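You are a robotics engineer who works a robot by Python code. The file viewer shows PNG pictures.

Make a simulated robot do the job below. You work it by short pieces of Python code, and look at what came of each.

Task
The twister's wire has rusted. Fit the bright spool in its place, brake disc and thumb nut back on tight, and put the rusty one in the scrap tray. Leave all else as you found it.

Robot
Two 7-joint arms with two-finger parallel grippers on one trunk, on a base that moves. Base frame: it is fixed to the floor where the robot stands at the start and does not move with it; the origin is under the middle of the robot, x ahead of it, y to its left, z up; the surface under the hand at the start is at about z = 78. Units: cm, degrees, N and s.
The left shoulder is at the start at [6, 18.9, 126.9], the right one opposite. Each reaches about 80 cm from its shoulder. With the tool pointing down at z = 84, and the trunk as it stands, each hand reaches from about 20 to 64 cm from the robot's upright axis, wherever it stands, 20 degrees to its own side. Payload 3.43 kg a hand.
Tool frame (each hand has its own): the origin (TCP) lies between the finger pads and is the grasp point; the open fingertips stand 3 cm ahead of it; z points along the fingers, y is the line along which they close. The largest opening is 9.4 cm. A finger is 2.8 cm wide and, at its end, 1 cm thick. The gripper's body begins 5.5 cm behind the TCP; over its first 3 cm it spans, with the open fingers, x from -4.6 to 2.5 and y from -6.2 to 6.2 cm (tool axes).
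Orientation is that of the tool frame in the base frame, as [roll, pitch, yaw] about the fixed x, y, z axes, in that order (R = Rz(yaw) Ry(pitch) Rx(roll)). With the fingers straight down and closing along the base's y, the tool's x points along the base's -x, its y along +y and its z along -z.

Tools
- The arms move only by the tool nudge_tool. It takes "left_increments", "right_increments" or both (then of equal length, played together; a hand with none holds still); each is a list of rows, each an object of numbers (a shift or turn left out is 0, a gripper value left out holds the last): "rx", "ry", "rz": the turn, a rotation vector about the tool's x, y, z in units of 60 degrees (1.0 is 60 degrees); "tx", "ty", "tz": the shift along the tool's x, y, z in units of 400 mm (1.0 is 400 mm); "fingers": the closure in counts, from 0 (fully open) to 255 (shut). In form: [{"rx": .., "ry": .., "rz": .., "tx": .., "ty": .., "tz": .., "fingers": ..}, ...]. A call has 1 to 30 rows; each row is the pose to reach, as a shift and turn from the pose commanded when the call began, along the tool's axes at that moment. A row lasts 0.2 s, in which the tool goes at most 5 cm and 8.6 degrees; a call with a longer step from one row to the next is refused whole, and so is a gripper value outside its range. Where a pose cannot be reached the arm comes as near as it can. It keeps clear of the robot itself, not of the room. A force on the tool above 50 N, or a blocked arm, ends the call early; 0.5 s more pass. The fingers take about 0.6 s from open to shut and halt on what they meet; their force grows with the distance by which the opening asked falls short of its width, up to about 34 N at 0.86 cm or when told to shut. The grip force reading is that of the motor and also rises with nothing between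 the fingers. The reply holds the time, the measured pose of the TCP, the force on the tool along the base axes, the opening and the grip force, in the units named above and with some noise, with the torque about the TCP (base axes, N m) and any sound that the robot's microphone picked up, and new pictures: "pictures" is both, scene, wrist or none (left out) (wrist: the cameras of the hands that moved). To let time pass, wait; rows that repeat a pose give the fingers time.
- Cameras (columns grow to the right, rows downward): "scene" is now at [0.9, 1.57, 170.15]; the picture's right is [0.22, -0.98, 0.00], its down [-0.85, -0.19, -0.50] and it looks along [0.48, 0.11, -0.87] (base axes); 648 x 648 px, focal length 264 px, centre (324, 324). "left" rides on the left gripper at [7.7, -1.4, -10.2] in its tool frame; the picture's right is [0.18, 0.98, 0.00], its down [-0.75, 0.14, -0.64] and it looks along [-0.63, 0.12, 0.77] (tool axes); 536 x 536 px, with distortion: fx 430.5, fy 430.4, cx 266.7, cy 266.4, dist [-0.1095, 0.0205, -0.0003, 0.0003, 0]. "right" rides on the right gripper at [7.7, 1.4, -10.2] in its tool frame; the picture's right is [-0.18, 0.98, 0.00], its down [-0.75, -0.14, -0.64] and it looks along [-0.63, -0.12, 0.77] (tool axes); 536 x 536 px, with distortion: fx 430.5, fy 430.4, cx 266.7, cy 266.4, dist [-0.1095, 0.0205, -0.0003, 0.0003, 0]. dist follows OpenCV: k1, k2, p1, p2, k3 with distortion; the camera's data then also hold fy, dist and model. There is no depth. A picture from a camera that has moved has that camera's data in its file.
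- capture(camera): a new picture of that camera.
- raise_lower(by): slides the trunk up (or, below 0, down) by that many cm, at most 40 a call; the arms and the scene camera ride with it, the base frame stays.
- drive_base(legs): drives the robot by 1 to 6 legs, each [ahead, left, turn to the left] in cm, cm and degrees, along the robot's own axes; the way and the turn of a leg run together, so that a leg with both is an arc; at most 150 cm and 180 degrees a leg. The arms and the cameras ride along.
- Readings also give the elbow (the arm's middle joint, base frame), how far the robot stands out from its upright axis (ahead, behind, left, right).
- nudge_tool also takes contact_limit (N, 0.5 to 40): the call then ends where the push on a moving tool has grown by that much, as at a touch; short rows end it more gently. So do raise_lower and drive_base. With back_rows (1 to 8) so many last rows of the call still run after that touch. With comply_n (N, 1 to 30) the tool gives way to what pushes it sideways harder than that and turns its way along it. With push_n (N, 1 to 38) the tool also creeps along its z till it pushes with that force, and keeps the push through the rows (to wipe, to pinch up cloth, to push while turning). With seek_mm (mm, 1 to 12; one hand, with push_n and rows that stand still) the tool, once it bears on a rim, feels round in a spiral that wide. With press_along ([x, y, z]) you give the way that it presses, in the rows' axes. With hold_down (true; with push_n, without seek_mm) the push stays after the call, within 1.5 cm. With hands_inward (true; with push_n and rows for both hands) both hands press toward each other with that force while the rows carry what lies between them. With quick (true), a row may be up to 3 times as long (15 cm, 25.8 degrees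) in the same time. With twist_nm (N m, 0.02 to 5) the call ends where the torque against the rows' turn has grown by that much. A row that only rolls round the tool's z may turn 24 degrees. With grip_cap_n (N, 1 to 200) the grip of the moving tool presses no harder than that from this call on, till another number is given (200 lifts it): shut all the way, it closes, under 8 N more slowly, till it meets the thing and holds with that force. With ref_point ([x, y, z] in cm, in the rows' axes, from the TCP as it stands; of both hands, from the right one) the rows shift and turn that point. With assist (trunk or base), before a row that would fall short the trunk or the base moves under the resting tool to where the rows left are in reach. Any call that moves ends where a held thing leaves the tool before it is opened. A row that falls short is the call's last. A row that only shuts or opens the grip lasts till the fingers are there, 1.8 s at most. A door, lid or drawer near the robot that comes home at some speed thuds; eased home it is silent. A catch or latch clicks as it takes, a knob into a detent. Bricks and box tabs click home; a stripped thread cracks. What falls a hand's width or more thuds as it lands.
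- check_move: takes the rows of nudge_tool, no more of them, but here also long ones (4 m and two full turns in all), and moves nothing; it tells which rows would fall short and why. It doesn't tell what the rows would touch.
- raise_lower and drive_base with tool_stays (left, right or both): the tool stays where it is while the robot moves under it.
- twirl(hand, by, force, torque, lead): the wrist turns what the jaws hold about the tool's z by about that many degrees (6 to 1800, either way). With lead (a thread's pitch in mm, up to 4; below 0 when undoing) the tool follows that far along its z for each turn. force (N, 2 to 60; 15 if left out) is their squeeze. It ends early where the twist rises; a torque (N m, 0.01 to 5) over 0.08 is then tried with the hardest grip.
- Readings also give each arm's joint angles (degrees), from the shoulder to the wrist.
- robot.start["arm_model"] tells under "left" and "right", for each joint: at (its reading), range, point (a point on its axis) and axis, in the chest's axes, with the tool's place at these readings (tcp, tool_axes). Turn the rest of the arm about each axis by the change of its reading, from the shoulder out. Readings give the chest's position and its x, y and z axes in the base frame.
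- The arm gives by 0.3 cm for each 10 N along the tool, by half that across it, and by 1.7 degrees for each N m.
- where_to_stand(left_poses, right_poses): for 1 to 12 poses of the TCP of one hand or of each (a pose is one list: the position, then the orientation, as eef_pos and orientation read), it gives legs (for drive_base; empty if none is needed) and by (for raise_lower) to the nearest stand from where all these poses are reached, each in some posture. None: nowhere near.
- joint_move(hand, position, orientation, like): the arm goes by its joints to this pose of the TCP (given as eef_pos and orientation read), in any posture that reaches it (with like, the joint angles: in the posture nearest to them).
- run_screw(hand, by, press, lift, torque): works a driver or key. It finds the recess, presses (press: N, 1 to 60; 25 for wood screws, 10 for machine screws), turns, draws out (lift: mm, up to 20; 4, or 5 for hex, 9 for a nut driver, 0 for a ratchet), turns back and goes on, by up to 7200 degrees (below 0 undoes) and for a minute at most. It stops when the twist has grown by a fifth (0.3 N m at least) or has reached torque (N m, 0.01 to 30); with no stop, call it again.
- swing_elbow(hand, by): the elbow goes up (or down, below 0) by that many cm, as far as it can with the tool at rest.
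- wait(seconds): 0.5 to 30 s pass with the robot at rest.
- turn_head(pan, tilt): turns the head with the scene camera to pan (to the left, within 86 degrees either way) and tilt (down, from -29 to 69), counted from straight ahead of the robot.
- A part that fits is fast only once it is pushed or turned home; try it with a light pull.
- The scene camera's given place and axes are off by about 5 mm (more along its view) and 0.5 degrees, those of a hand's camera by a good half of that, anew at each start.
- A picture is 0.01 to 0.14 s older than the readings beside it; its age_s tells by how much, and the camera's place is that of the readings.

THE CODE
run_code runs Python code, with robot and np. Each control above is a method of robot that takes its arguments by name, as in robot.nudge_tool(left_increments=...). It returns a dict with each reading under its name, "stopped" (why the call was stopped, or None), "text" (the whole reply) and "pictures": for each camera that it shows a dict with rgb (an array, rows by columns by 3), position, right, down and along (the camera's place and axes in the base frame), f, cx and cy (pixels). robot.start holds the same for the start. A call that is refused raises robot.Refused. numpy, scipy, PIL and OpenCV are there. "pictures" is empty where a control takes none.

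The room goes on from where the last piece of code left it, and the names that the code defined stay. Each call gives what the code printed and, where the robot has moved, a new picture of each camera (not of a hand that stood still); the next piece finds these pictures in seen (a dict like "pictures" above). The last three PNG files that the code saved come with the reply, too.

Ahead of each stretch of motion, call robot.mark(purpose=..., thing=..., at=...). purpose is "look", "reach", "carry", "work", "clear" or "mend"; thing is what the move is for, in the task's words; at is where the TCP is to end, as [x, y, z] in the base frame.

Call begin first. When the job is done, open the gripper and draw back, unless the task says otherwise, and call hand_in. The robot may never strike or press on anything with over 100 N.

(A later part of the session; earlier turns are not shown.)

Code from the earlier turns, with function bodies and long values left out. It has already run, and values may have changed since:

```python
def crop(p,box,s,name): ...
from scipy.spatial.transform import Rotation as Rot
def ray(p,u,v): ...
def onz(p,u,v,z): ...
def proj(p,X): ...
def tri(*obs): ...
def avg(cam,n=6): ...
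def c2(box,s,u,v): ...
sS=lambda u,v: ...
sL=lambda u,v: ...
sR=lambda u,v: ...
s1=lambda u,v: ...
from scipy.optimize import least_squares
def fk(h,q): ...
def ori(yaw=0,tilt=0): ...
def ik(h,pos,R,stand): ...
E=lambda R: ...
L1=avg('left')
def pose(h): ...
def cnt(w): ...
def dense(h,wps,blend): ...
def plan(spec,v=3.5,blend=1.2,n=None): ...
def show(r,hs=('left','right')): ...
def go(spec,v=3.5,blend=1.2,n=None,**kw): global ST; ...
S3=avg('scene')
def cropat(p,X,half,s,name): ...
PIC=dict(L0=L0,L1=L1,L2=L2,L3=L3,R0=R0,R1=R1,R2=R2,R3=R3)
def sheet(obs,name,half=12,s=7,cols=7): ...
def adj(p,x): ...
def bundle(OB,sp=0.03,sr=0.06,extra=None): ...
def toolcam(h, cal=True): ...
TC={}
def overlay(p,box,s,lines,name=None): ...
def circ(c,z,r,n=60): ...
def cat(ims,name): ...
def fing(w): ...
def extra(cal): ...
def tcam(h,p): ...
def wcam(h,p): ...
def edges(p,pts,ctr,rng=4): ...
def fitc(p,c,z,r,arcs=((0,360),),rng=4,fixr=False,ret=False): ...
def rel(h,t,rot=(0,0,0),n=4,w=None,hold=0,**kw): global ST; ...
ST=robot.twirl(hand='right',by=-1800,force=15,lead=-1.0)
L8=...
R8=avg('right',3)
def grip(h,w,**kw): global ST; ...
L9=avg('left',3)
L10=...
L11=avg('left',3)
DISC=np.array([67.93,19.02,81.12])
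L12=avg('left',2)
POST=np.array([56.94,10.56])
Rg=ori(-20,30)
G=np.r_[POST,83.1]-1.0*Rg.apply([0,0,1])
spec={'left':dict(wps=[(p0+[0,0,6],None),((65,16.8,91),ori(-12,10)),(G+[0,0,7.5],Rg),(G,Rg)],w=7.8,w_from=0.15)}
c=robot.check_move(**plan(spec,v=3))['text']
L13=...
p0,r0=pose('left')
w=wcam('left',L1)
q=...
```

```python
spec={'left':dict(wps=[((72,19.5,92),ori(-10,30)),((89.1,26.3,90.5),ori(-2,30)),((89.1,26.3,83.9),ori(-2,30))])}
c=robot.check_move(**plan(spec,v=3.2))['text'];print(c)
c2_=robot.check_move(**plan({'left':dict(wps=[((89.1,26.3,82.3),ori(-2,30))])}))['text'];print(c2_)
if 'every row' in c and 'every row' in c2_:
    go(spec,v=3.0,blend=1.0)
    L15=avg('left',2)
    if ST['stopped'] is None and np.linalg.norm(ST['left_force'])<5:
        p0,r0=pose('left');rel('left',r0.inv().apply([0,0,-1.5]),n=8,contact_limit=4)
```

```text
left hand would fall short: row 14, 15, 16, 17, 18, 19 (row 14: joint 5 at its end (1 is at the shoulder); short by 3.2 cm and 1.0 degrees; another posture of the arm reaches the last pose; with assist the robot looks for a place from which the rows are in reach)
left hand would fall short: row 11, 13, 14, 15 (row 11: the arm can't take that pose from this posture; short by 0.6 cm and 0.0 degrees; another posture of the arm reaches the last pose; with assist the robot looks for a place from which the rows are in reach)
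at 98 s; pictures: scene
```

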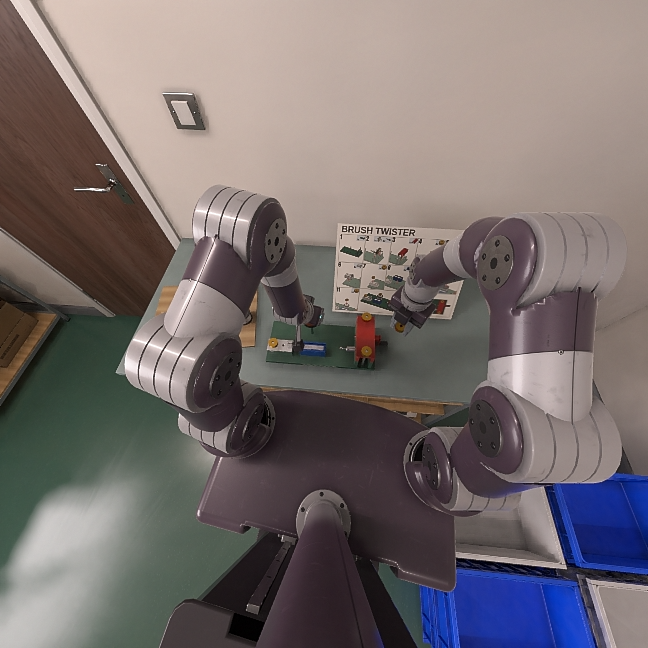

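```python
SH=np.array(ST['chest position'])+np.array(ST['chest axes']).T@np.array([5.82,18.83,0]);print(SH)
def az(p): return float(np.degrees(np.arctan2(p[1]-SH[1],p[0]-SH[0])))
pts=[(62,14.2,92.5),(67,17,92.3),(72,19.5,92),(77,21.7,91.6),(83,24.1,91.1),(89.1,26.3,90.5),(89.1,26.3,83.9)]
spec={'left':dict(wps=[(p,ori(az(p),30)) for p in pts])}
c=robot.check_move(**plan(spec,v=3.0,blend=1.0))['text'];print(c)
spec2={'left':dict(wps=spec['left']['wps']+[((89.1,26.3,82.3),None)])}
c2_=robot.check_move(**plan(spec2,v=3.0,blend=1.0))['text'];print(c2_)
if 'every row' in c and 'every row' in c2_:
    go(spec,v=3.0,blend=1.0)
    L15=avg('left',2)
    if ST['stopped'] is None and np.linalg.norm(ST['left_force'])<5 and np.linalg.norm(pose('left')[0]-pts[-1])<0.6:
        p0,r0=pose('left');rel('left',r0.inv().apply([0,0,-1.5]),n=8,contact_limit=4)
```

```text
[ 24.834  24.197 114.989]
every row is in reach
every row is in reach
t 102.9 stopped None
left [89.02, 26.04, 83.9] [-179.7, 30.1, -178.3] F [-0.1, -0.4, -2.8] T [0.01, 0.0, 0.01] w 5.45 g 27.1 q [16.8, 70.8, 18.6, 41.0, 0.8, 19.3, -0.9]
  > left joints allow a turn about the tool's z of: [170.0, -170.0]
t 104.9 stopped stopped in row 8 (left hand): the force on the tool changed by as much as was asked; the commanded pose now lies on the row's line, as far along as the tool got
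left [89.15, 26.22, 82.9] [-179.9, 30.2, -178.5] F [-0.3, 0.5, -0.9] T [0.1, 0.04, 0.0] w 5.45 g 26.6 q [16.8, 72.8, 18.0, 39.7, 0.6, 19.2, -0.8]
  > left joints allow a turn about the tool's z of: [170.0, -170.0]
  > stopped in row 8 (left hand): the force on the tool changed by as much as was asked; the commanded pose now lies on the row's line, as far along as the tool got
at 105 s; pictures: scene, left
```

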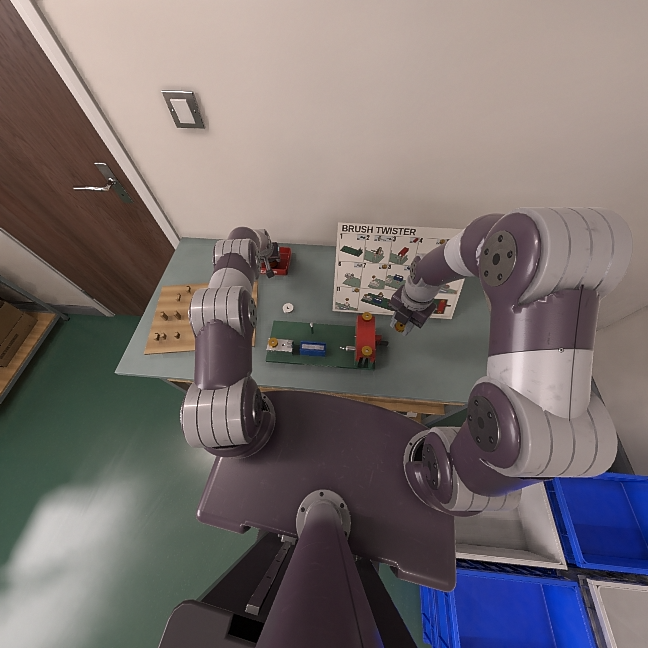

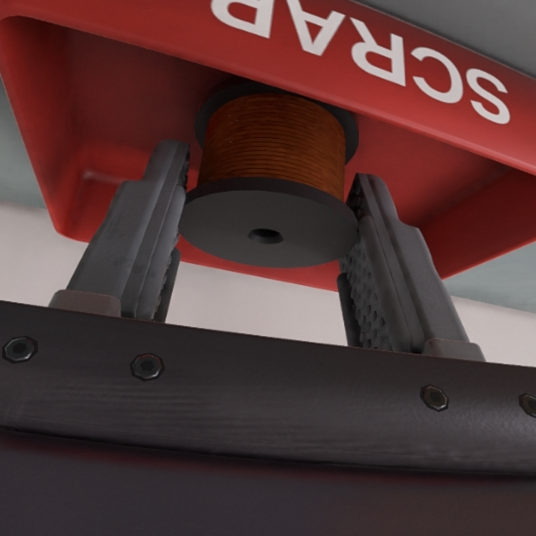

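```python
robot.mark(purpose="clear",thing="rusty spool",at=[87,26.2,89])
grip('left',7.6)
p0,r0=pose('left');B=np.array([64.36,34.31])
spec={'left':dict(wps=[(p0+[-1.8,0,6.5],None),((76,30.3,91),ori(az((76,30.3)),15)),((*B,90.5),ori(az(B))),((*B,87.3),None)])}
c=robot.check_move(**plan(spec,v=3.2))['text'];print(c)
robot.mark(purpose="reach",thing="bright spool",at=[64.36,34.31,82.6])
if 'every row' in c:
    go(spec,v=3.2)
    L16=avg('left',3);print(fitc(wcam('left',L16),B,82.66,2.8));q=tcam('left',L16)
    for z in (4.4,4.6,4.8): print(fitc(q,(0,0),z,2.8,arcs=((70,290),),rng=7))
    overlay(q,(150,60,390,300),4,[circ((0,0),4.6,2.8)],'a.png')
```

```text
t 105.5 stopped None
left [89.19, 26.2, 82.82] [-180.0, 30.1, -178.2] F [0.7, 0.4, 0.1] T [-0.01, -0.03, -0.03] w 7.65 g 0.0 q [16.7, 73.3, 17.7, 39.4, 0.0, 19.5, 0.1]
  > left joints allow a turn about the tool's z of: [170.0, -170.0]
every row is in reach
t 109.0 stopped None
left [64.22, 34.18, 87.46] [-179.8, 0.0, -165.6] F [-0.2, -0.4, 0.2] T [-0.02, -0.03, 0.03] w 7.65 g 0.0 q [29.4, 33.4, 36.3, 82.4, 0.4, 27.9, -0.2]
  > left joints allow a turn about the tool's z of: [170.0, -170.0]
[64.319 34.194 82.66   2.765  0.007]
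[-0.004 -0.014  4.4    2.731  0.005]
[-0.109  0.006  4.6    2.769  0.005]
[-0.215  0.026  4.8    2.807  0.005]
at 109 s; pictures: scene, left, a.png
```

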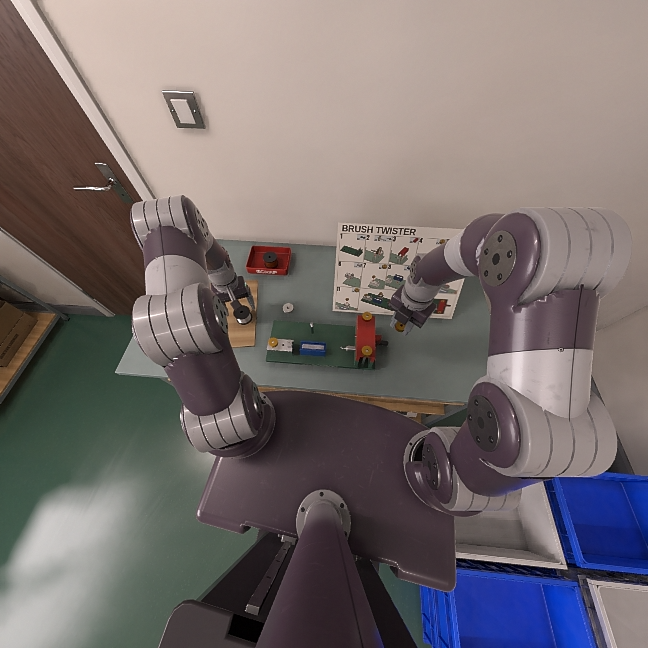

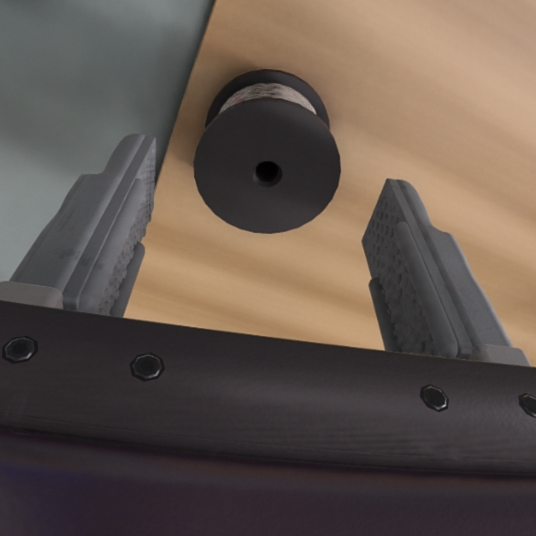

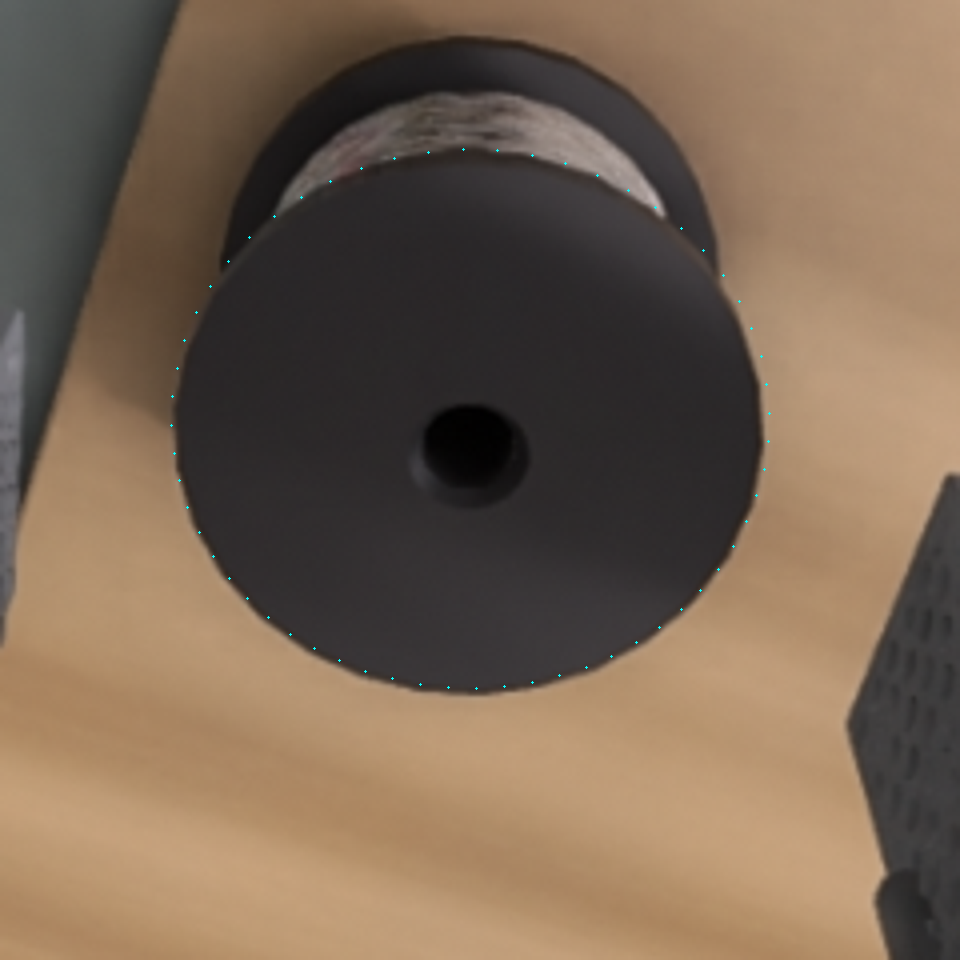

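```python
rel('left',(-0.16,0.0,3.85),n=5)
assert ST['stopped'] is None and np.linalg.norm(ST['left_force'])<4
robot.mark(purpose="carry",thing="bright spool",at=[56.94,10.56,84.15])
grip('left',0,grip_cap_n=28)
L17=avg('left',3);f=fitc(tcam('left',L17),(0,0),0.85,2.8,arcs=((120,240),(-50,50)));print(f)
assert 5.1<ST['left_gripper_width']<5.7
p0,r0=pose('left')
spec={'left':dict(wps=[(p0+[0,0,6],None),((62.5,28,93),ori(4)),((*POST,93.6),ori(-25)),((*POST,91.7),None)])}
c=robot.check_move(**plan(spec,v=2.8))['text'];print(c)
if 'every row' in c:
    go(spec,v=2.8,blend=1.0)
    L18=avg('left',3);R18=avg('right',3);q=tcam('left',L18);ST18=ST
    print(fitc(q,(0,0),0.85,2.8,arcs=((120,240),(-50,50))),fitc(q,(0,0),4.85,2.78,arcs=((-70,70),),fixr=True),fitc(tcam('left',L17),(0,0),4.85,2.78,arcs=((-70,70),),fixr=True))
    crop(R18,(0,200,120,360),6,'a.png')
```

```text
t 110.3 stopped None
left [64.48, 34.23, 83.37] [-179.8, -0.1, -165.6] F [-0.4, -0.6, -0.2] T [0.01, -0.02, 0.0] w 7.65 g 0.0 q [29.5, 39.5, 37.3, 78.7, 0.4, 24.5, -0.3]
  > left joints allow a turn about the tool's z of: [170.0, -170.0]
t 111.5 stopped None
left [64.42, 34.25, 83.61] [-180.0, -0.2, -165.5] F [0.0, 0.3, 0.9] T [-0.07, -0.03, 0.0] w 5.44 g 26.6 q [29.3, 39.5, 37.1, 78.7, 0.0, 24.8, 0.3]
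  > left joints allow a turn about the tool's z of: [170.0, -170.0]
[ 0.006 -0.011  0.85   2.798  0.006]
every row is in reach
t 115.7 stopped None
left [56.83, 10.53, 91.54] [179.8, 0.1, 154.8] F [0.0, 0.1, -2.5] T [0.0, 0.0, -0.02] w 5.44 g 26.6 q [-8.1, 18.2, 39.7, 97.5, -0.5, 24.4, -1.7]
  > left joints allow a turn about the tool's z of: [170.0, -170.0]
[ 0.006 -0.009  0.85   2.799  0.006] [-0.007 -0.012  4.85   2.78   0.007] [-0.008 -0.01   4.85   2.78   0.007]
at 116 s; pictures: scene, left, a.png
```

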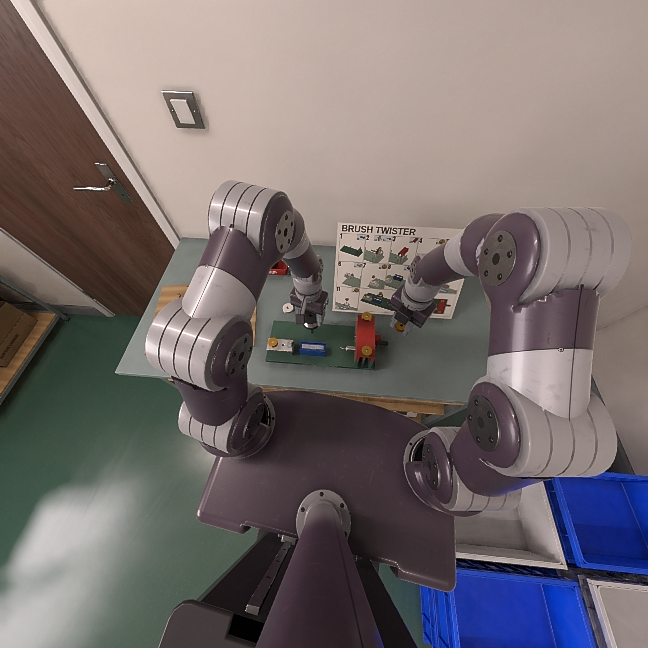

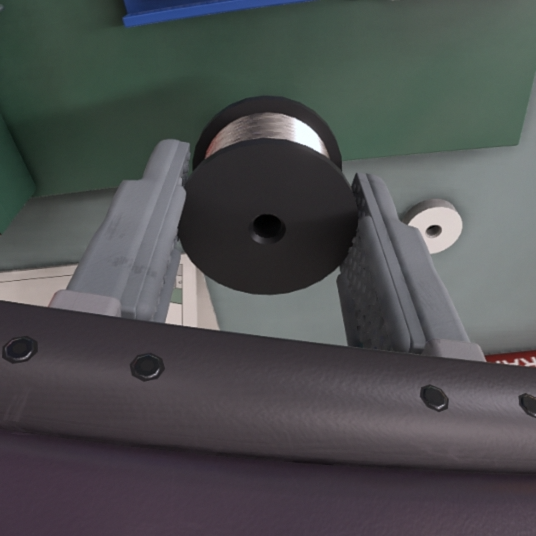

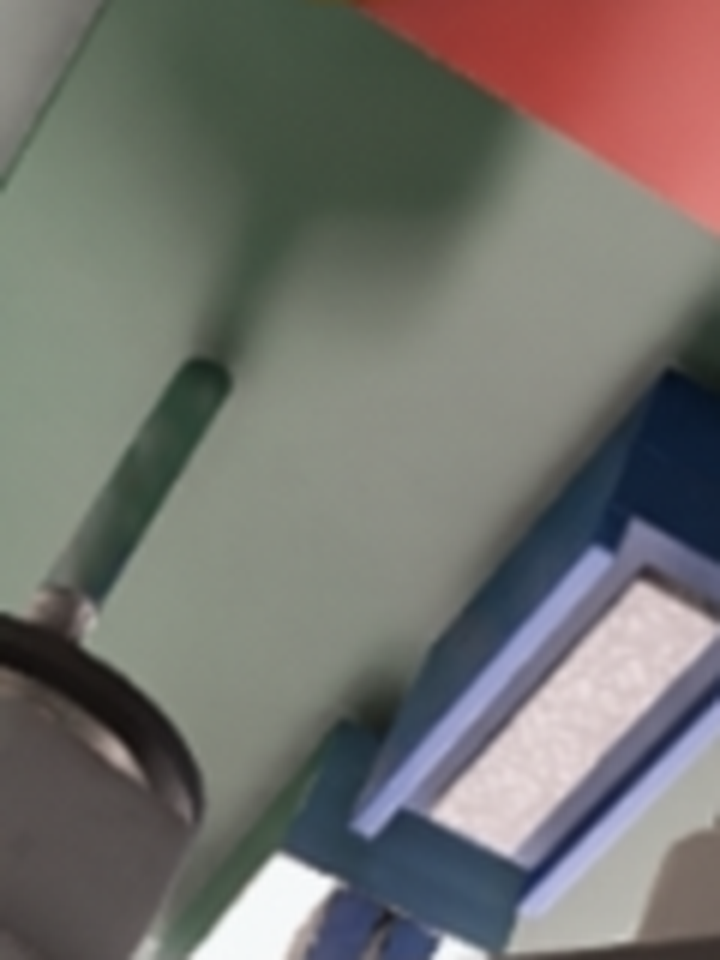

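```python
def tcp_from_cam(h,p):
    A=np.stack([p['right'],p['down'],p['along']],1);R=A@TC[h][1].T;return p['position']-R@TC[h][0],Rot.from_matrix(R)
for k,p in dict(L8=L8,L9=L9,L10=L10,L18=L18).items():
    a,b=tcp_from_cam('left',p);print(k,a,b.as_euler('xyz',degrees=True))
PIC.update(L8=L8,L9=L9,L18=L18,L13=L13)
sheet([('b','L8',122,31),('b','L9',80,56),('b','L18',125,27),('g','L8',33,206),('g','L18',37,196),('C','L8',533,154),('C','L18',518,144),('b2','L8',338,3),('b2','L9',350,18),('b','L13',25,115),('b2','L13',405,129)],'a.png',half=14,s=10,cols=4)
```

```text
L8 [56.787 10.468 90.258] [-179.86     0.086  154.736]
L9 [56.979 10.626 86.402] [-179.799   -0.016  154.817]
L10 [56.944 10.581 86.411] [-179.949    0.162  154.692]
L18 [56.788 10.509 91.521] [179.774   0.115 154.69 ]
at 116 s; pictures: a.png
```

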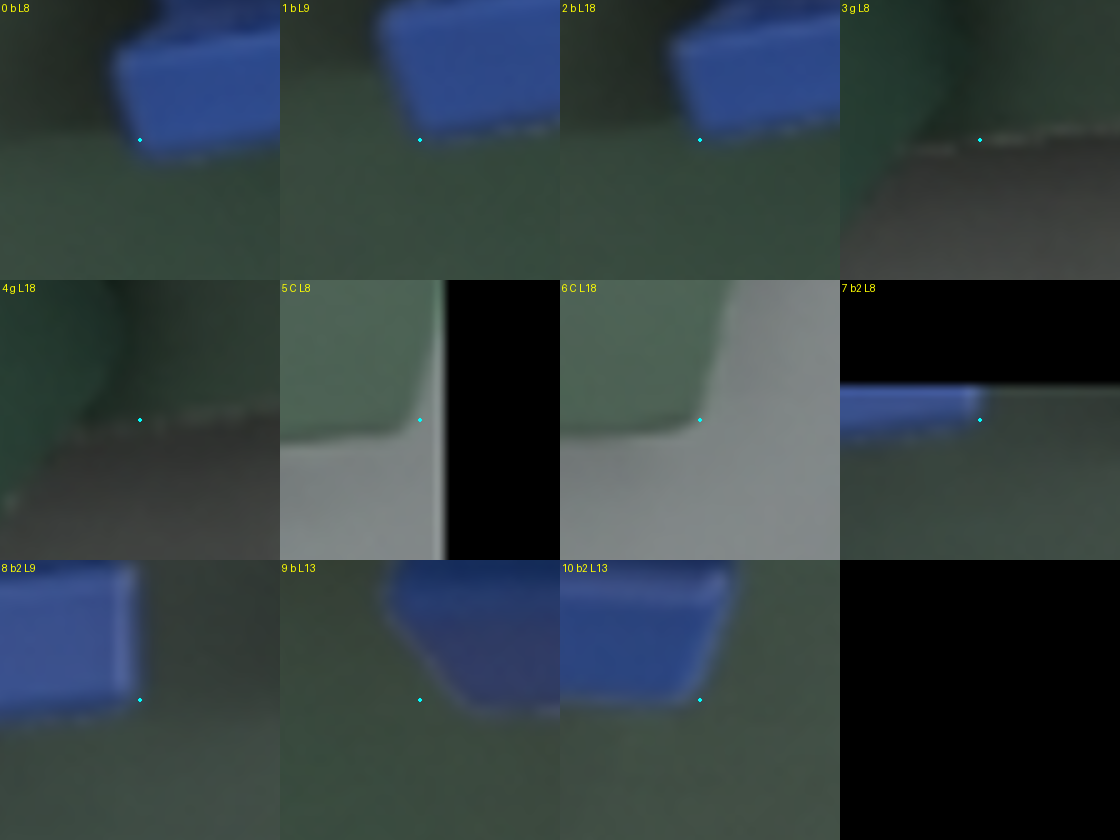

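```python
w8=wcam('left',L8)
Xb,e=tri((w8,122.1,33.2),(wcam('left',L9),79.8,56.4),(wcam('left',L13),29.7,116.1));print(Xb,e)
FX=[onz(w8,122.1,33.2,Xb[2]),onz(w8,25.8,207.2,79.27),onz(w8,531.6,155.3,79.27)];print(FX)
POST8=np.array([56.899,10.567])
def locate(p,FX,uv):
    w=wcam('left',p)
    s=least_squares(lambda x:np.r_[((proj(adj(w,x),FX)-uv)/0.4).ravel(),x[:3]/0.15,x[3:]/0.1],np.zeros(6));print('fit',s.x,s.fun[:2*len(uv)]*0.4)
    w=adj(w,s.x);t=toolcam('left');A=np.stack([w['right'],w['down'],w['along']],1);Bm=np.stack([t['right'],t['down'],t['along']],1)
    return lambda X:Bm@A.T@(np.array(X)-w['position'])+t['position']
T=locate(L18,FX,np.array([(124.8,27.3),(30.6,197.2),(517.7,145.2)]))
print('tip',T([*POST8,85.9]),'foot',T([*POST8,79.27]))
```

```text
[51.184  6.376 83.081] [0.01, 0.01, 0.02]
[array([51.177,  6.366, 83.081]), array([58.598, -4.82 , 79.27 ]), array([62.506, 23.844, 79.27 ])]
fit [ 0.135 -0.06   0.047 -0.004 -0.047 -0.063] [ 0.261  0.046 -0.279  0.143 -0.067 -0.209]
tip [-0.099 -0.033  5.547] foot [-0.084 -0.051 12.177]
at 116 s; pictures: none, as the robot has not moved
```

```python
def down(h,xy,zs,**kw):
    global ST
    rows=[dict(tx=float(xy[0]/40),ty=float(xy[1]/40),tz=float(z/40)) for z in zs]
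    ST=robot.nudge_tool(**{h+'_increments':rows},**kw);show(ST,[h]);return ST
zs=[0.15,0.4,0.7,1.0,1.3,1.7]+list(np.arange(2.2,6.8,0.5))+[7.0,7.2,7.35,7.5,7.65]
down('left',(-0.1,-0.03),zs,contact_limit=7,comply_n=3)
L19=avg('left',3);R19=avg('right',3);q=tcam('left',L19)
print(fitc(q,(0,0),0.85,2.8,arcs=((120,240),(-50,50))),fitc(q,(0,0),4.85,2.78,arcs=((-70,70),),fixr=True),tcp_from_cam('left',L19)[0])
cat([overlay(R8,(0,200,120,360),5,[]),overlay(R19,(0,200,120,360),5,[])],'a.png')
```

```text
t 120.5 stopped stopped in row 21 (left hand): the force on the tool changed by as much as was asked; the commanded pose now lies on the row's line, as far along as the tool got
left [57.04, 10.46, 84.28] [179.8, 0.0, 154.8] F [0.2, 0.1, -3.3] T [0.02, -0.01, -0.01] w 5.43 g 27.2 q [-8.2, 29.4, 43.5, 91.0, -0.8, 15.9, -1.3]
  > left joints allow a turn about the tool's z of: [170.0, -170.0]
  > stopped in row 21 (left hand): the force on the tool changed by as much as was asked; the commanded pose now lies on the row's line, as far along as the tool got
[ 0.006 -0.014  0.85   2.793  0.005] [ 0.008 -0.009  4.85   2.78   0.007] [56.975 10.64  84.145]
at 120 s; pictures: scene, left, a.png
```

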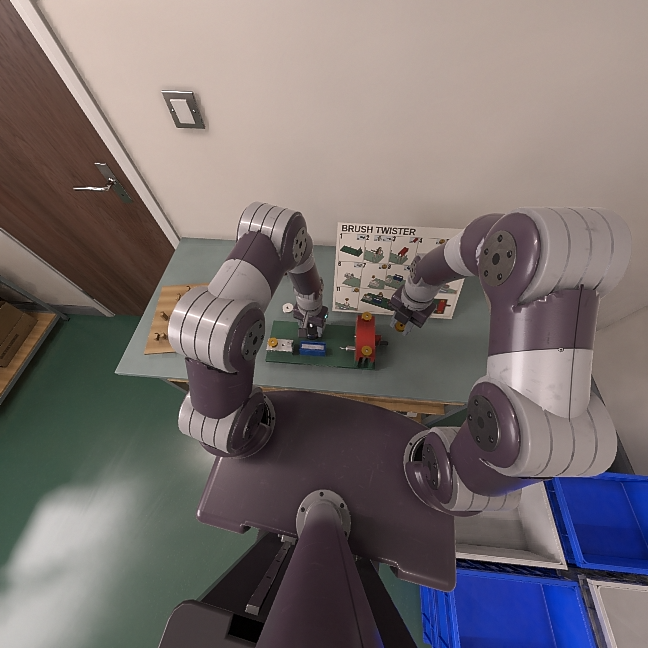

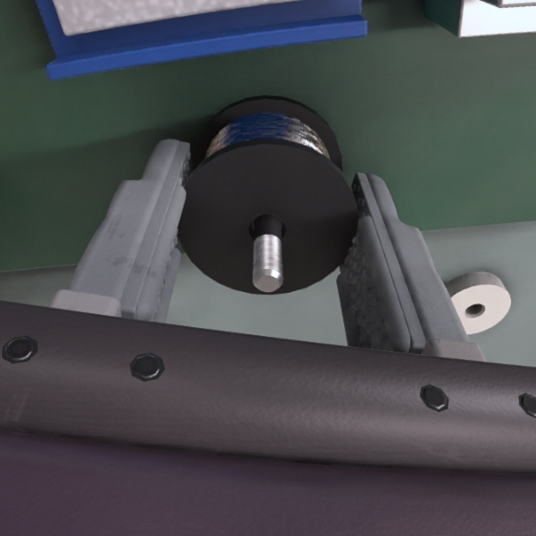

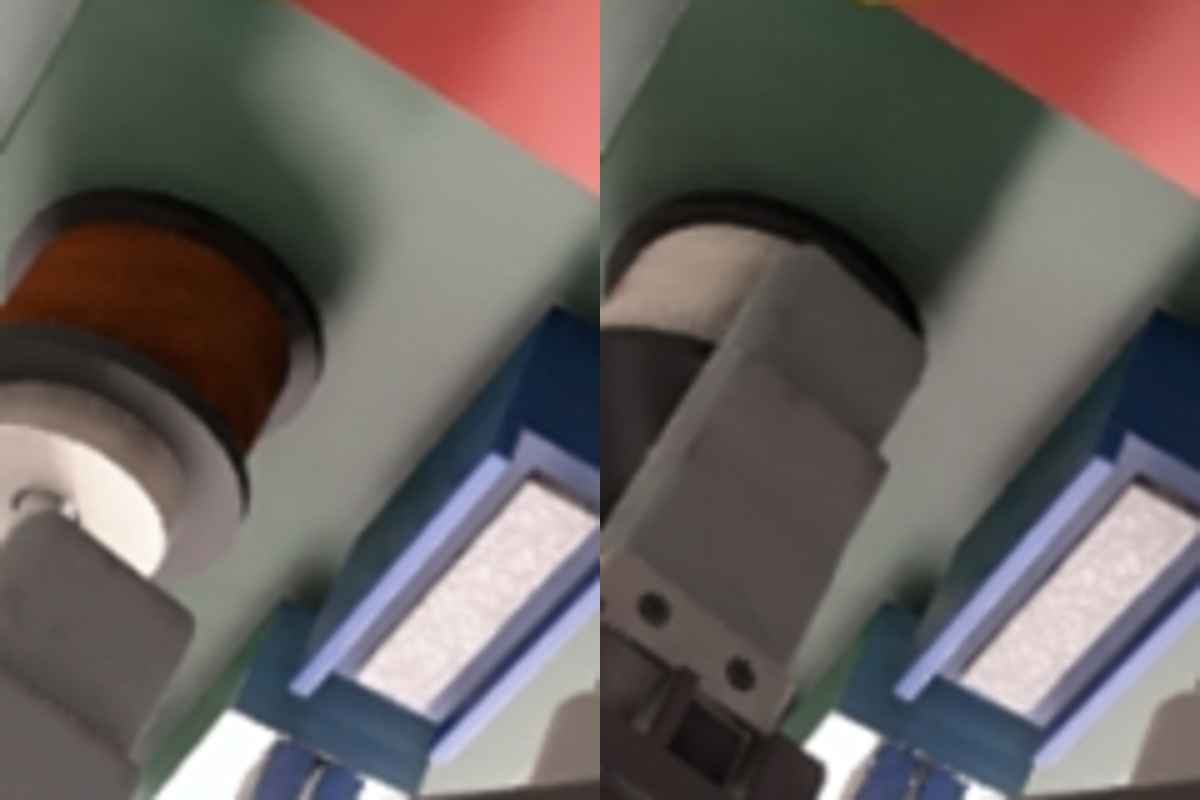

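```python
for p in (L12,L18): print(fitc(wcam('left',p),DISC,78.93,1.9,arcs=((-30,110),)))
robot.mark(purpose="clear",thing="bright spool",at=[56.95,10.56,90.5])
grip('left',7.0)
p0,r0=pose('left')
spec={'left':dict(wps=[(p0+[0,0,6.8],None),((63,15,90),ori(-16)),((67.98,19,87),ori(-10)),((67.98,19,83.6),None)],w=5.6,w_from=0.45)}
c=robot.check_move(**plan(spec,v=2.8))['text'];print(c)
robot.mark(purpose="reach",thing="brake disc",at=[67.98,19,81.15])
if 'every row' in c:
    go(spec,v=2.8,blend=0.9)
    L20=avg('left',3);q=tcam('left',L20)
    for z in (4.5,4.7,4.9): print(fitc(q,(0,0),z,1.9,arcs=((70,290),),rng=7))
    print(tcp_from_cam('left',L20)[0])
```

```text
[67.816 19.092 78.93   1.878  0.001]
[67.84  18.94  78.93   1.882  0.007]
t 121.0 stopped None
left [57.03, 10.44, 84.31] [179.8, 0.0, 154.8] F [-1.2, 0.0, -0.3] T [-0.03, -0.07, 0.01] w 7.04 g 0.1 q [-8.2, 29.5, 43.5, 90.9, -0.8, 16.0, -1.3]
  > left joints allow a turn about the tool's z of: [170.0, -170.0]
every row is in reach
t 123.8 stopped None
left [67.89, 19.07, 83.47] [-179.8, 0.0, 169.6] F [0.2, 0.0, 0.2] T [0.01, 0.01, -0.01] w 5.61 g 0.0 q [8.4, 44.1, 33.7, 73.5, 0.3, 28.7, -3.9]
  > left joints allow a turn about the tool's z of: [160.0, -170.0]
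[ 0.111 -0.089  4.5    1.891  0.004]
[ 0.007 -0.071  4.7    1.917  0.004]
[-0.096 -0.052  4.9    1.943  0.004]
[68.008 19.154 83.306]
at 124 s; pictures: scene, left
```

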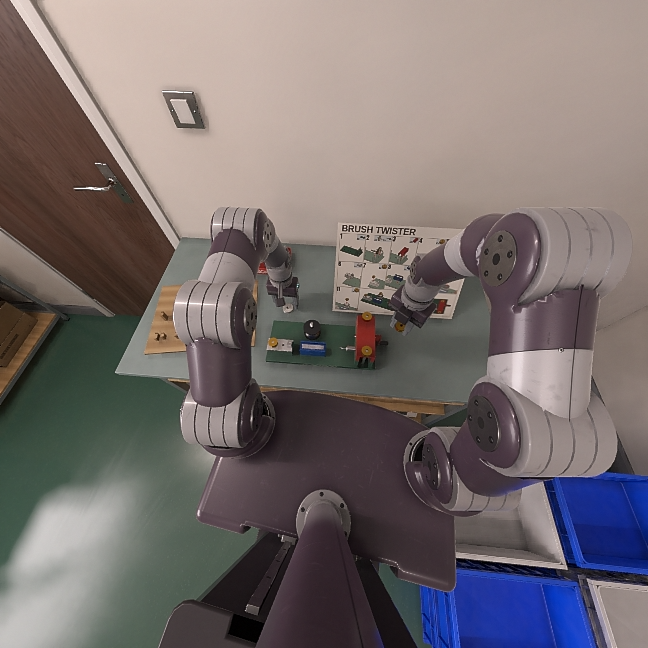

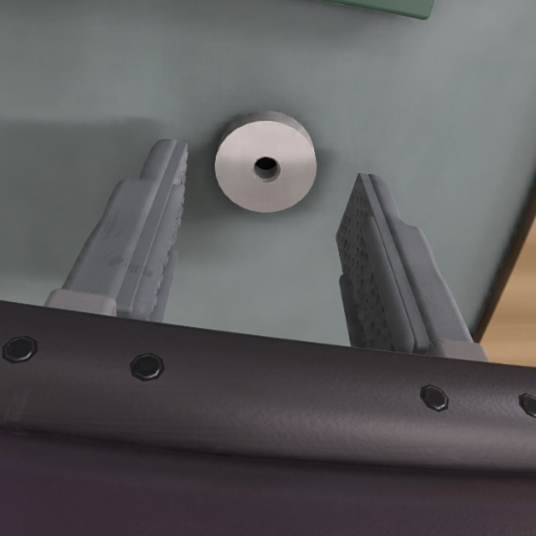

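```python
rel('left',(0.08,-0.08,2.25),n=5)
assert ST['stopped'] is None and np.linalg.norm(ST['left_force'])<4
robot.mark(purpose="carry",thing="brake disc",at=[56.94,10.56,86.5])
grip('left',0,grip_cap_n=20)
L21=avg('left',3);f=fitc(tcam('left',L21),(0,0),2.2,1.9,arcs=((120,240),(-50,50)));print(f)
assert 3.3<ST['left_gripper_width']<3.9
p0,r0=pose('left')
spec={'left':dict(wps=[(p0+[0,0,5],None),((64,16,90.3),ori(-15)),((*POST,91.6),ori(-25)),((*POST,90.0),None)])}
c=robot.check_move(**plan(spec,v=2.6))['text'];print(c)
if 'every row' in c:
    go(spec,v=2.6,blend=0.9)
    L22=avg('left',3);q=tcam('left',L22)
    print(fitc(q,(0,0),2.2,1.9,arcs=((120,240),(-50,50))),tcp_from_cam('left',L22)[0])
    w=wcam('left',L22);print('spool',fitc(w,POST,83.3,2.78,arcs=((70,240),)),fitc(w,POST,79.27,2.78,arcs=((90,220),),fixr=True),fitc(wcam('left',L8),POST,79.27,2.78,arcs=((90,220),),fixr=True))
    overlay(w,(170,40,370,260),5,[circ(POST,83.3,2.78),circ(POST,79.27,2.78)],'a.png')
    PIC['L22']=L22;uv=proj(w,FX);print(uv);sheet([('f','L22',*a) for a in uv],'b.png',half=14,s=10,cols=3)
```

```text
t 125.2 stopped None
left [67.99, 18.96, 81.33] [-179.9, 0.0, 169.6] F [0.1, -0.1, -0.5] T [-0.01, -0.04, 0.0] w 5.61 g 0.1 q [8.2, 47.3, 34.1, 71.6, 0.3, 26.9, -3.8]
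  > left joints allow a turn about the tool's z of: [160.0, -170.0]
t 126.6 stopped None
left [68.03, 18.97, 81.3] [-179.9, -0.2, 169.9] F [0.4, 0.4, -1.0] T [0.0, 0.0, 0.0] w 3.55 g 20.6 q [8.2, 47.5, 33.9, 71.4, 0.3, 27.3, -3.4]
  > left joints allow a turn about the tool's z of: [160.0, -170.0]
[ 0.041 -0.03   2.2    1.878  0.004]
every row is in reach
t 129.3 stopped None
left [56.76, 10.57, 89.87] [179.9, 0.1, 155.1] F [0.1, -0.4, -0.6] T [0.0, 0.02, -0.02] w 3.55 g 20.4 q [-8.2, 20.4, 40.8, 96.7, -0.2, 21.9, -1.5]
  > left joints allow a turn about the tool's z of: [170.0, -170.0]
[ 0.04  -0.034  2.2    1.874  0.004] [56.709 10.558 89.74 ]
spool [56.916 10.523 83.3    2.773  0.01 ] [56.957 10.513 79.27   2.78   0.006] [56.917 10.57  79.27   2.78   0.005]
[[116.521  37.812]
 [ 19.355 211.971]
 [532.368 161.903]]
at 129 s; pictures: scene, left, a.png, b.png
```

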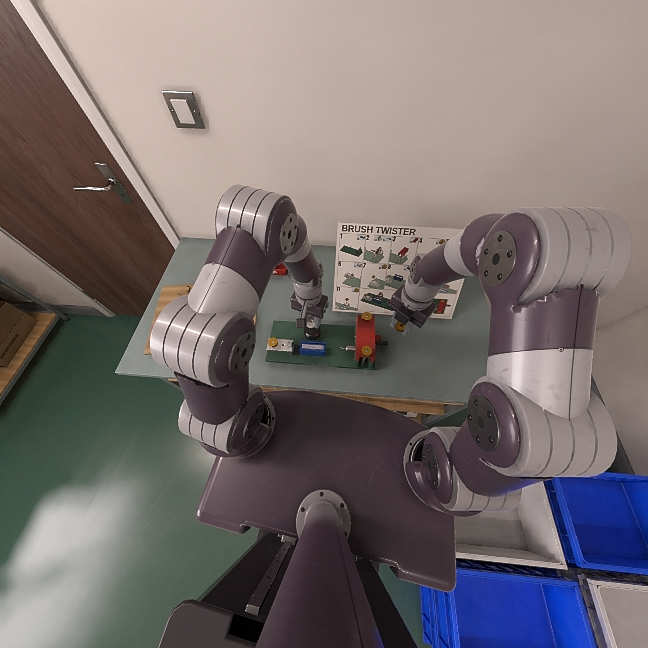

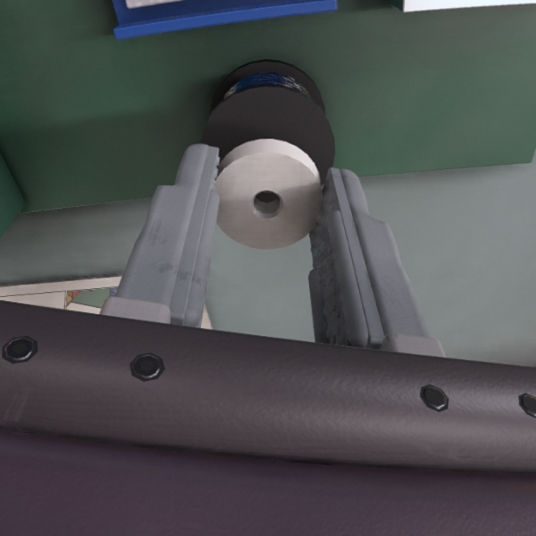

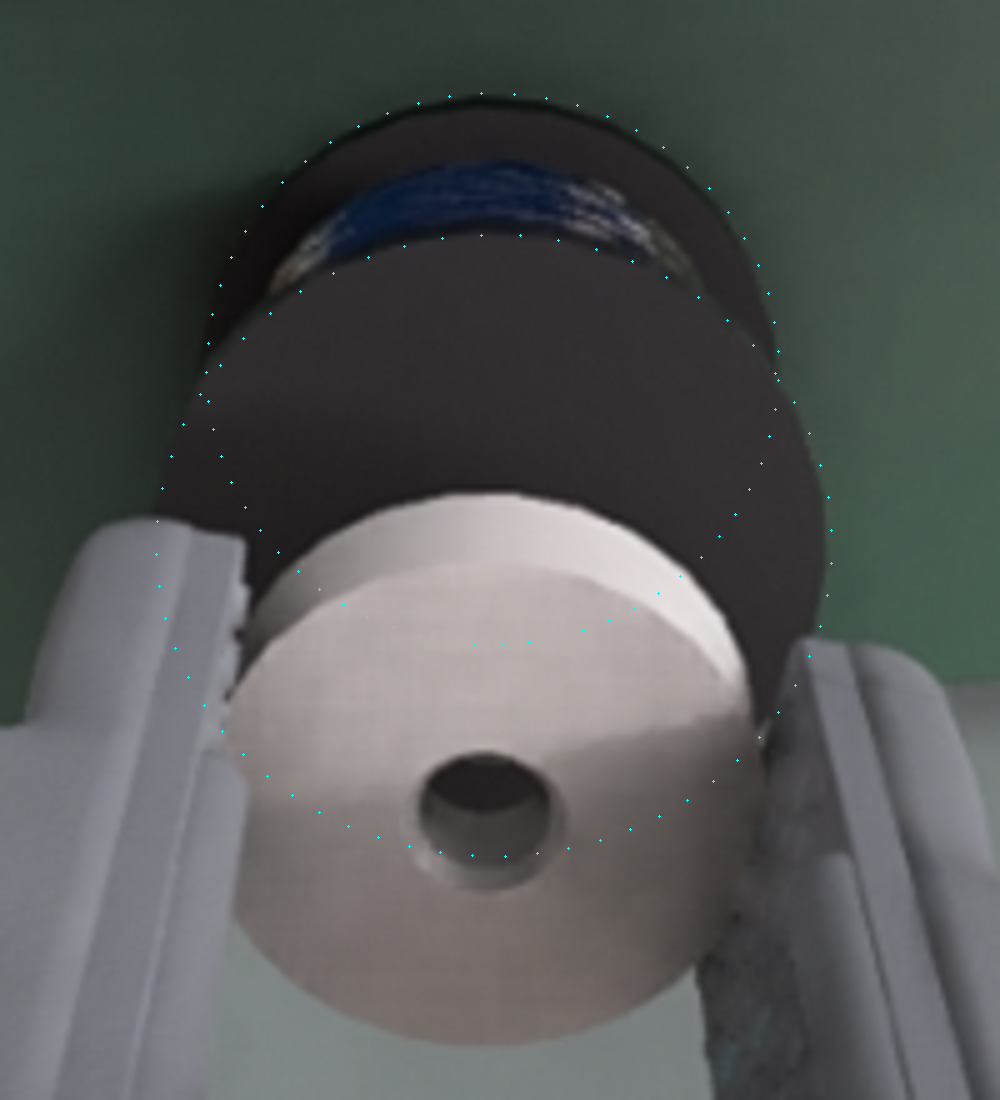

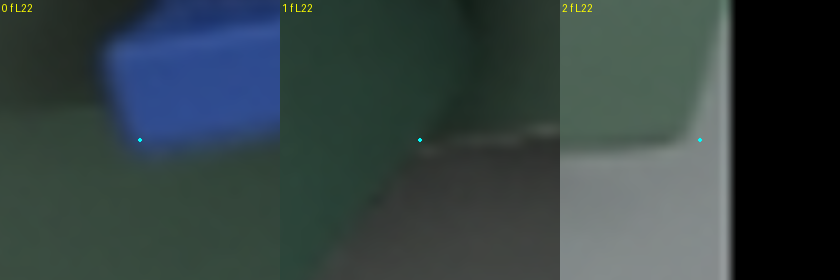

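```python
T=locate(L22,FX,uv+np.array([(-0.9,1.9),(0.1,1.2),(-1.7,0.5)]))
tip=T([*POST8,85.9]);seat=T([*POST8,83.3]);print(tip,seat)
d=tip[:2]-np.array([-0.01,-0.02]);dz=seat[2]-3.3;print(d,dz)
assert np.linalg.norm(d)<0.4
down('left',d,[0.1,0.25,0.5,0.8,1.1,1.5,1.9,2.3,2.7,dz-0.2,dz,dz+0.2,dz+0.4],contact_limit=6,comply_n=3)
L23=avg('left',3);R23=avg('right',3);print(tcp_from_cam('left',L23)[0])
cat([overlay(L10,(180,100,360,280),4,[]),overlay(L23,(180,100,360,280),4,[])],'a.png')
```

```text
fit [ 0.051 -0.021 -0.071  0.026 -0.015  0.065] [ 0.057  0.106 -0.151 -0.213  0.074  0.038]
[-0.232  0.046  3.88 ] [-0.224  0.041  6.48 ]
[-0.222  0.066] 3.179660799670841
t 131.7 stopped stopped in row 10 (left hand): the force on the tool changed by as much as was asked; the commanded pose now lies on the row's line, as far along as the tool got
left [56.88, 10.56, 87.41] [179.9, 0.0, 155.1] F [-0.1, 0.1, -0.3] T [-0.01, -0.04, -0.01] w 3.55 g 20.6 q [-8.1, 24.4, 41.9, 94.2, -0.3, 19.2, -1.4]
  > left joints allow a turn about the tool's z of: [170.0, -170.0]
  > stopped in row 10 (left hand): the force on the tool changed by as much as was asked; the commanded pose now lies on the row's line, as far along as the tool got
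[57.004 10.506 87.396]
at 132 s; pictures: scene, left, a.png
```

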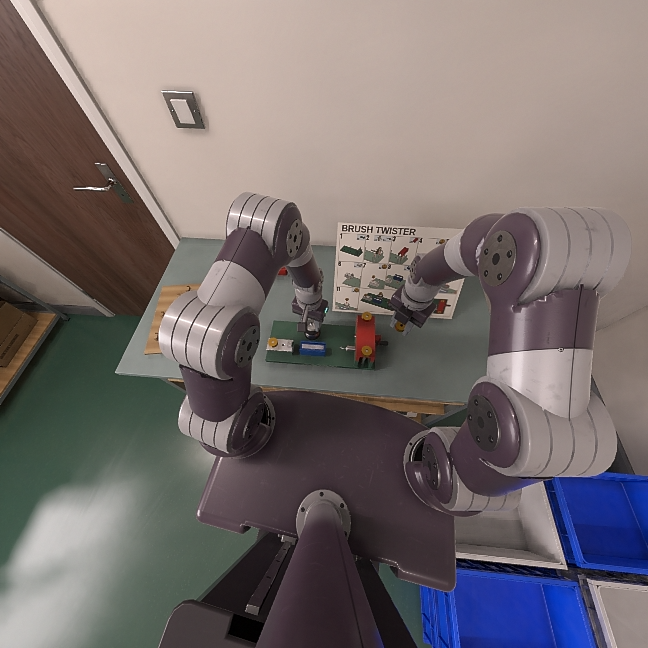

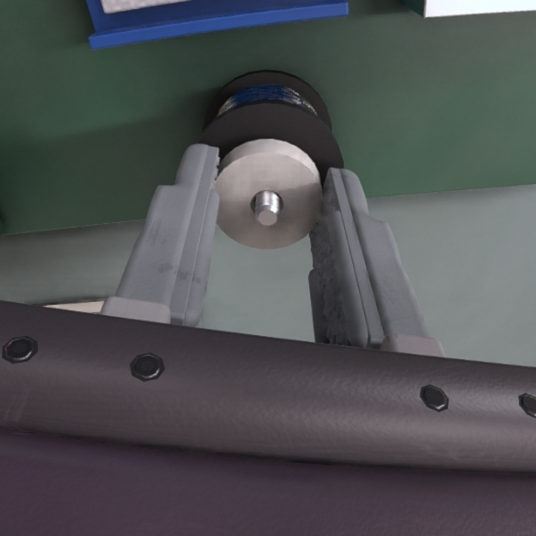

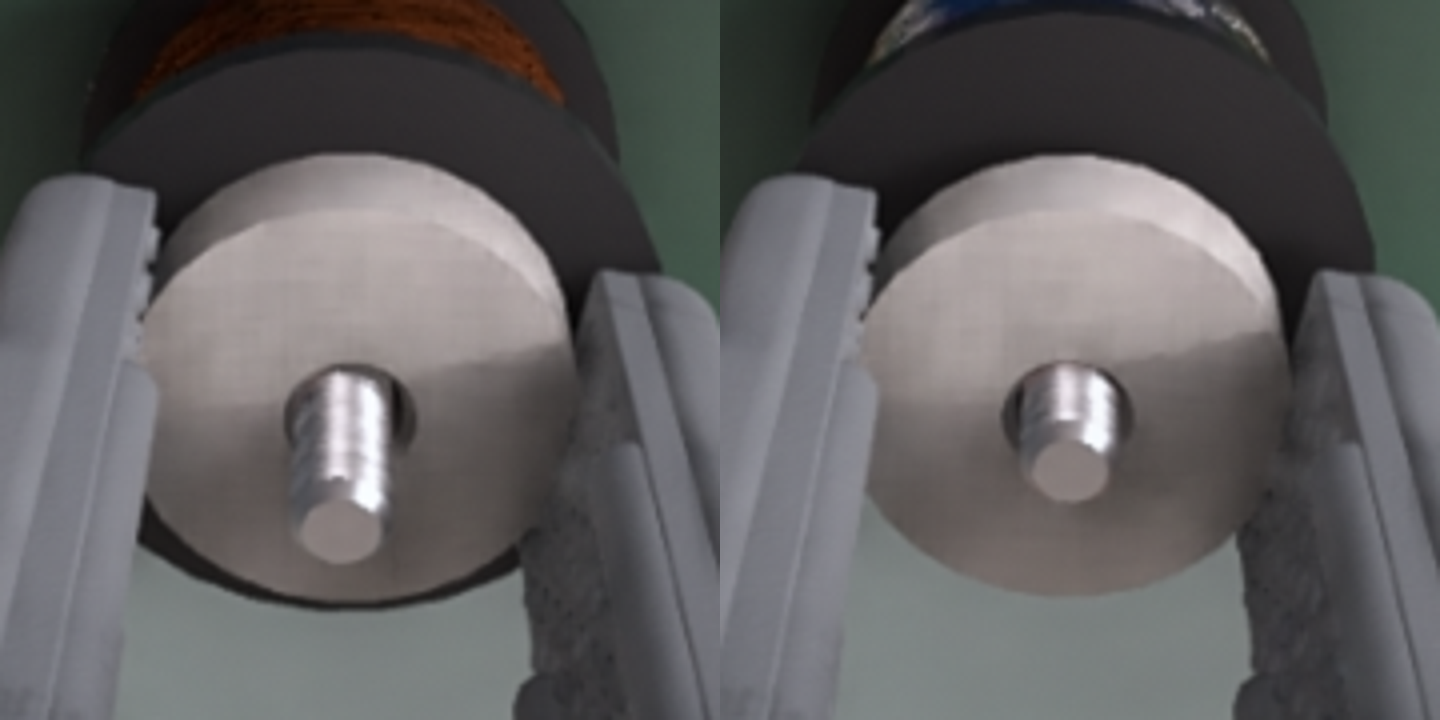

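```python
cat([overlay(p,(243,180,293,250),9,[]) for p in (L9,L10,L23)],'a.png')
for p,zt,zd in ((L9,0.55,2.15),(L10,0.55,2.2),(L23,1.48,2.25)):
    q=tcam('left',p);print('tip',fitc(q,(0,0),zt,0.3,rng=3),'hole',fitc(q,(0,0),zd,0.54,arcs=((-100,100),),rng=2),'disc',fitc(q,(0,0),zd,1.9,arcs=((130,230),(-50,50))),'spool',fitc(q,(0,0),zt+2.6,2.78,arcs=((-70,70),),fixr=True,rng=2))
crop(R23,(0,200,120,360),6,'b.png')
```

```text
tip [ 0.081 -0.078  0.55   0.295  0.004] hole [-0.062 -0.064  2.15   0.564  0.018] disc [ 0.029 -0.065  2.15   1.901  0.004] spool [ 0.049 -0.061  3.15   2.78   0.005]
tip [ 0.071 -0.084  0.55   0.299  0.005] hole [ 0.026 -0.007  2.2    0.552  0.003] disc [ 0.021 -0.011  2.2    1.906  0.004] spool [ 0.044 -0.037  3.15   2.78   0.007]
tip [ 0.006 -0.     1.48   0.298  0.003] hole [-0.061 -0.026  2.25   0.555  0.014] disc [ 0.008 -0.026  2.25   1.883  0.005] spool [0.004 0.002 4.08  2.78  0.007]
at 132 s; pictures: a.png, b.png
```

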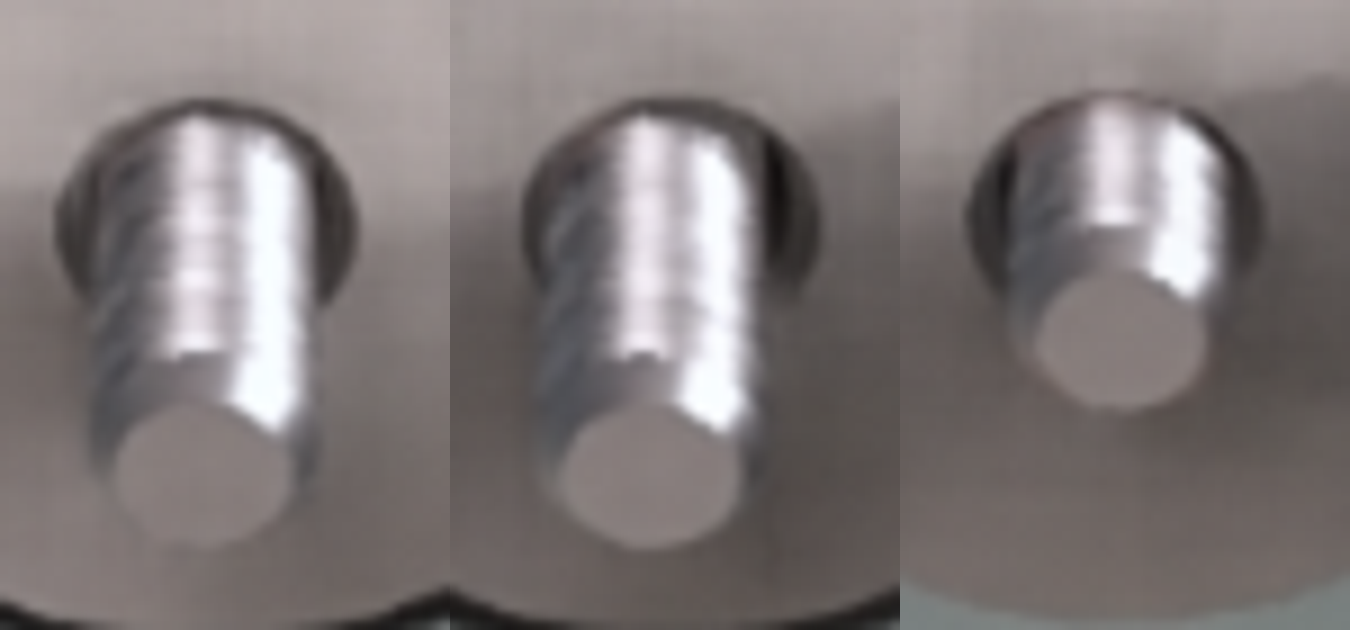

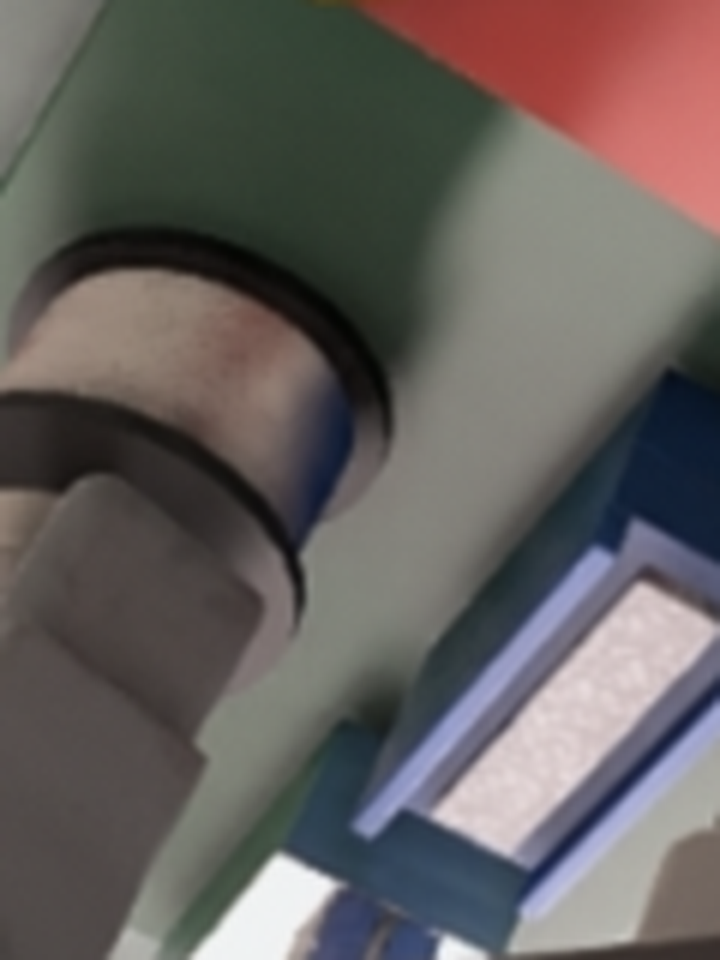

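```python
down('left',(0.045,0.025),[0.0,0.15,0.35,0.55,0.75,0.9,1.05,1.2],contact_limit=9,comply_n=2)
L24=avg('left',3);print(tcp_from_cam('left',L24)[0])
cat([overlay(L10,(180,100,360,280),4,[]),overlay(L24,(180,100,360,280),4,[])],'a.png')
```

```text
t 133.8 stopped stopped in row 8 (left hand): the force on the tool changed by as much as was asked; the commanded pose now lies on the row's line, as far along as the tool got
left [56.91, 10.52, 86.76] [179.9, 0.1, 155.1] F [-0.4, 1.2, -0.4] T [-0.02, -0.01, -0.04] w 3.55 g 20.6 q [-8.1, 25.4, 42.3, 93.7, -0.2, 18.3, -1.5]
  > left joints allow a turn about the tool's z of: [170.0, -170.0]
  > stopped in row 8 (left hand): the force on the tool changed by as much as was asked; the commanded pose now lies on the row's line, as far along as the tool got
[56.911 10.462 86.707]
at 134 s; pictures: scene, left, a.png
```

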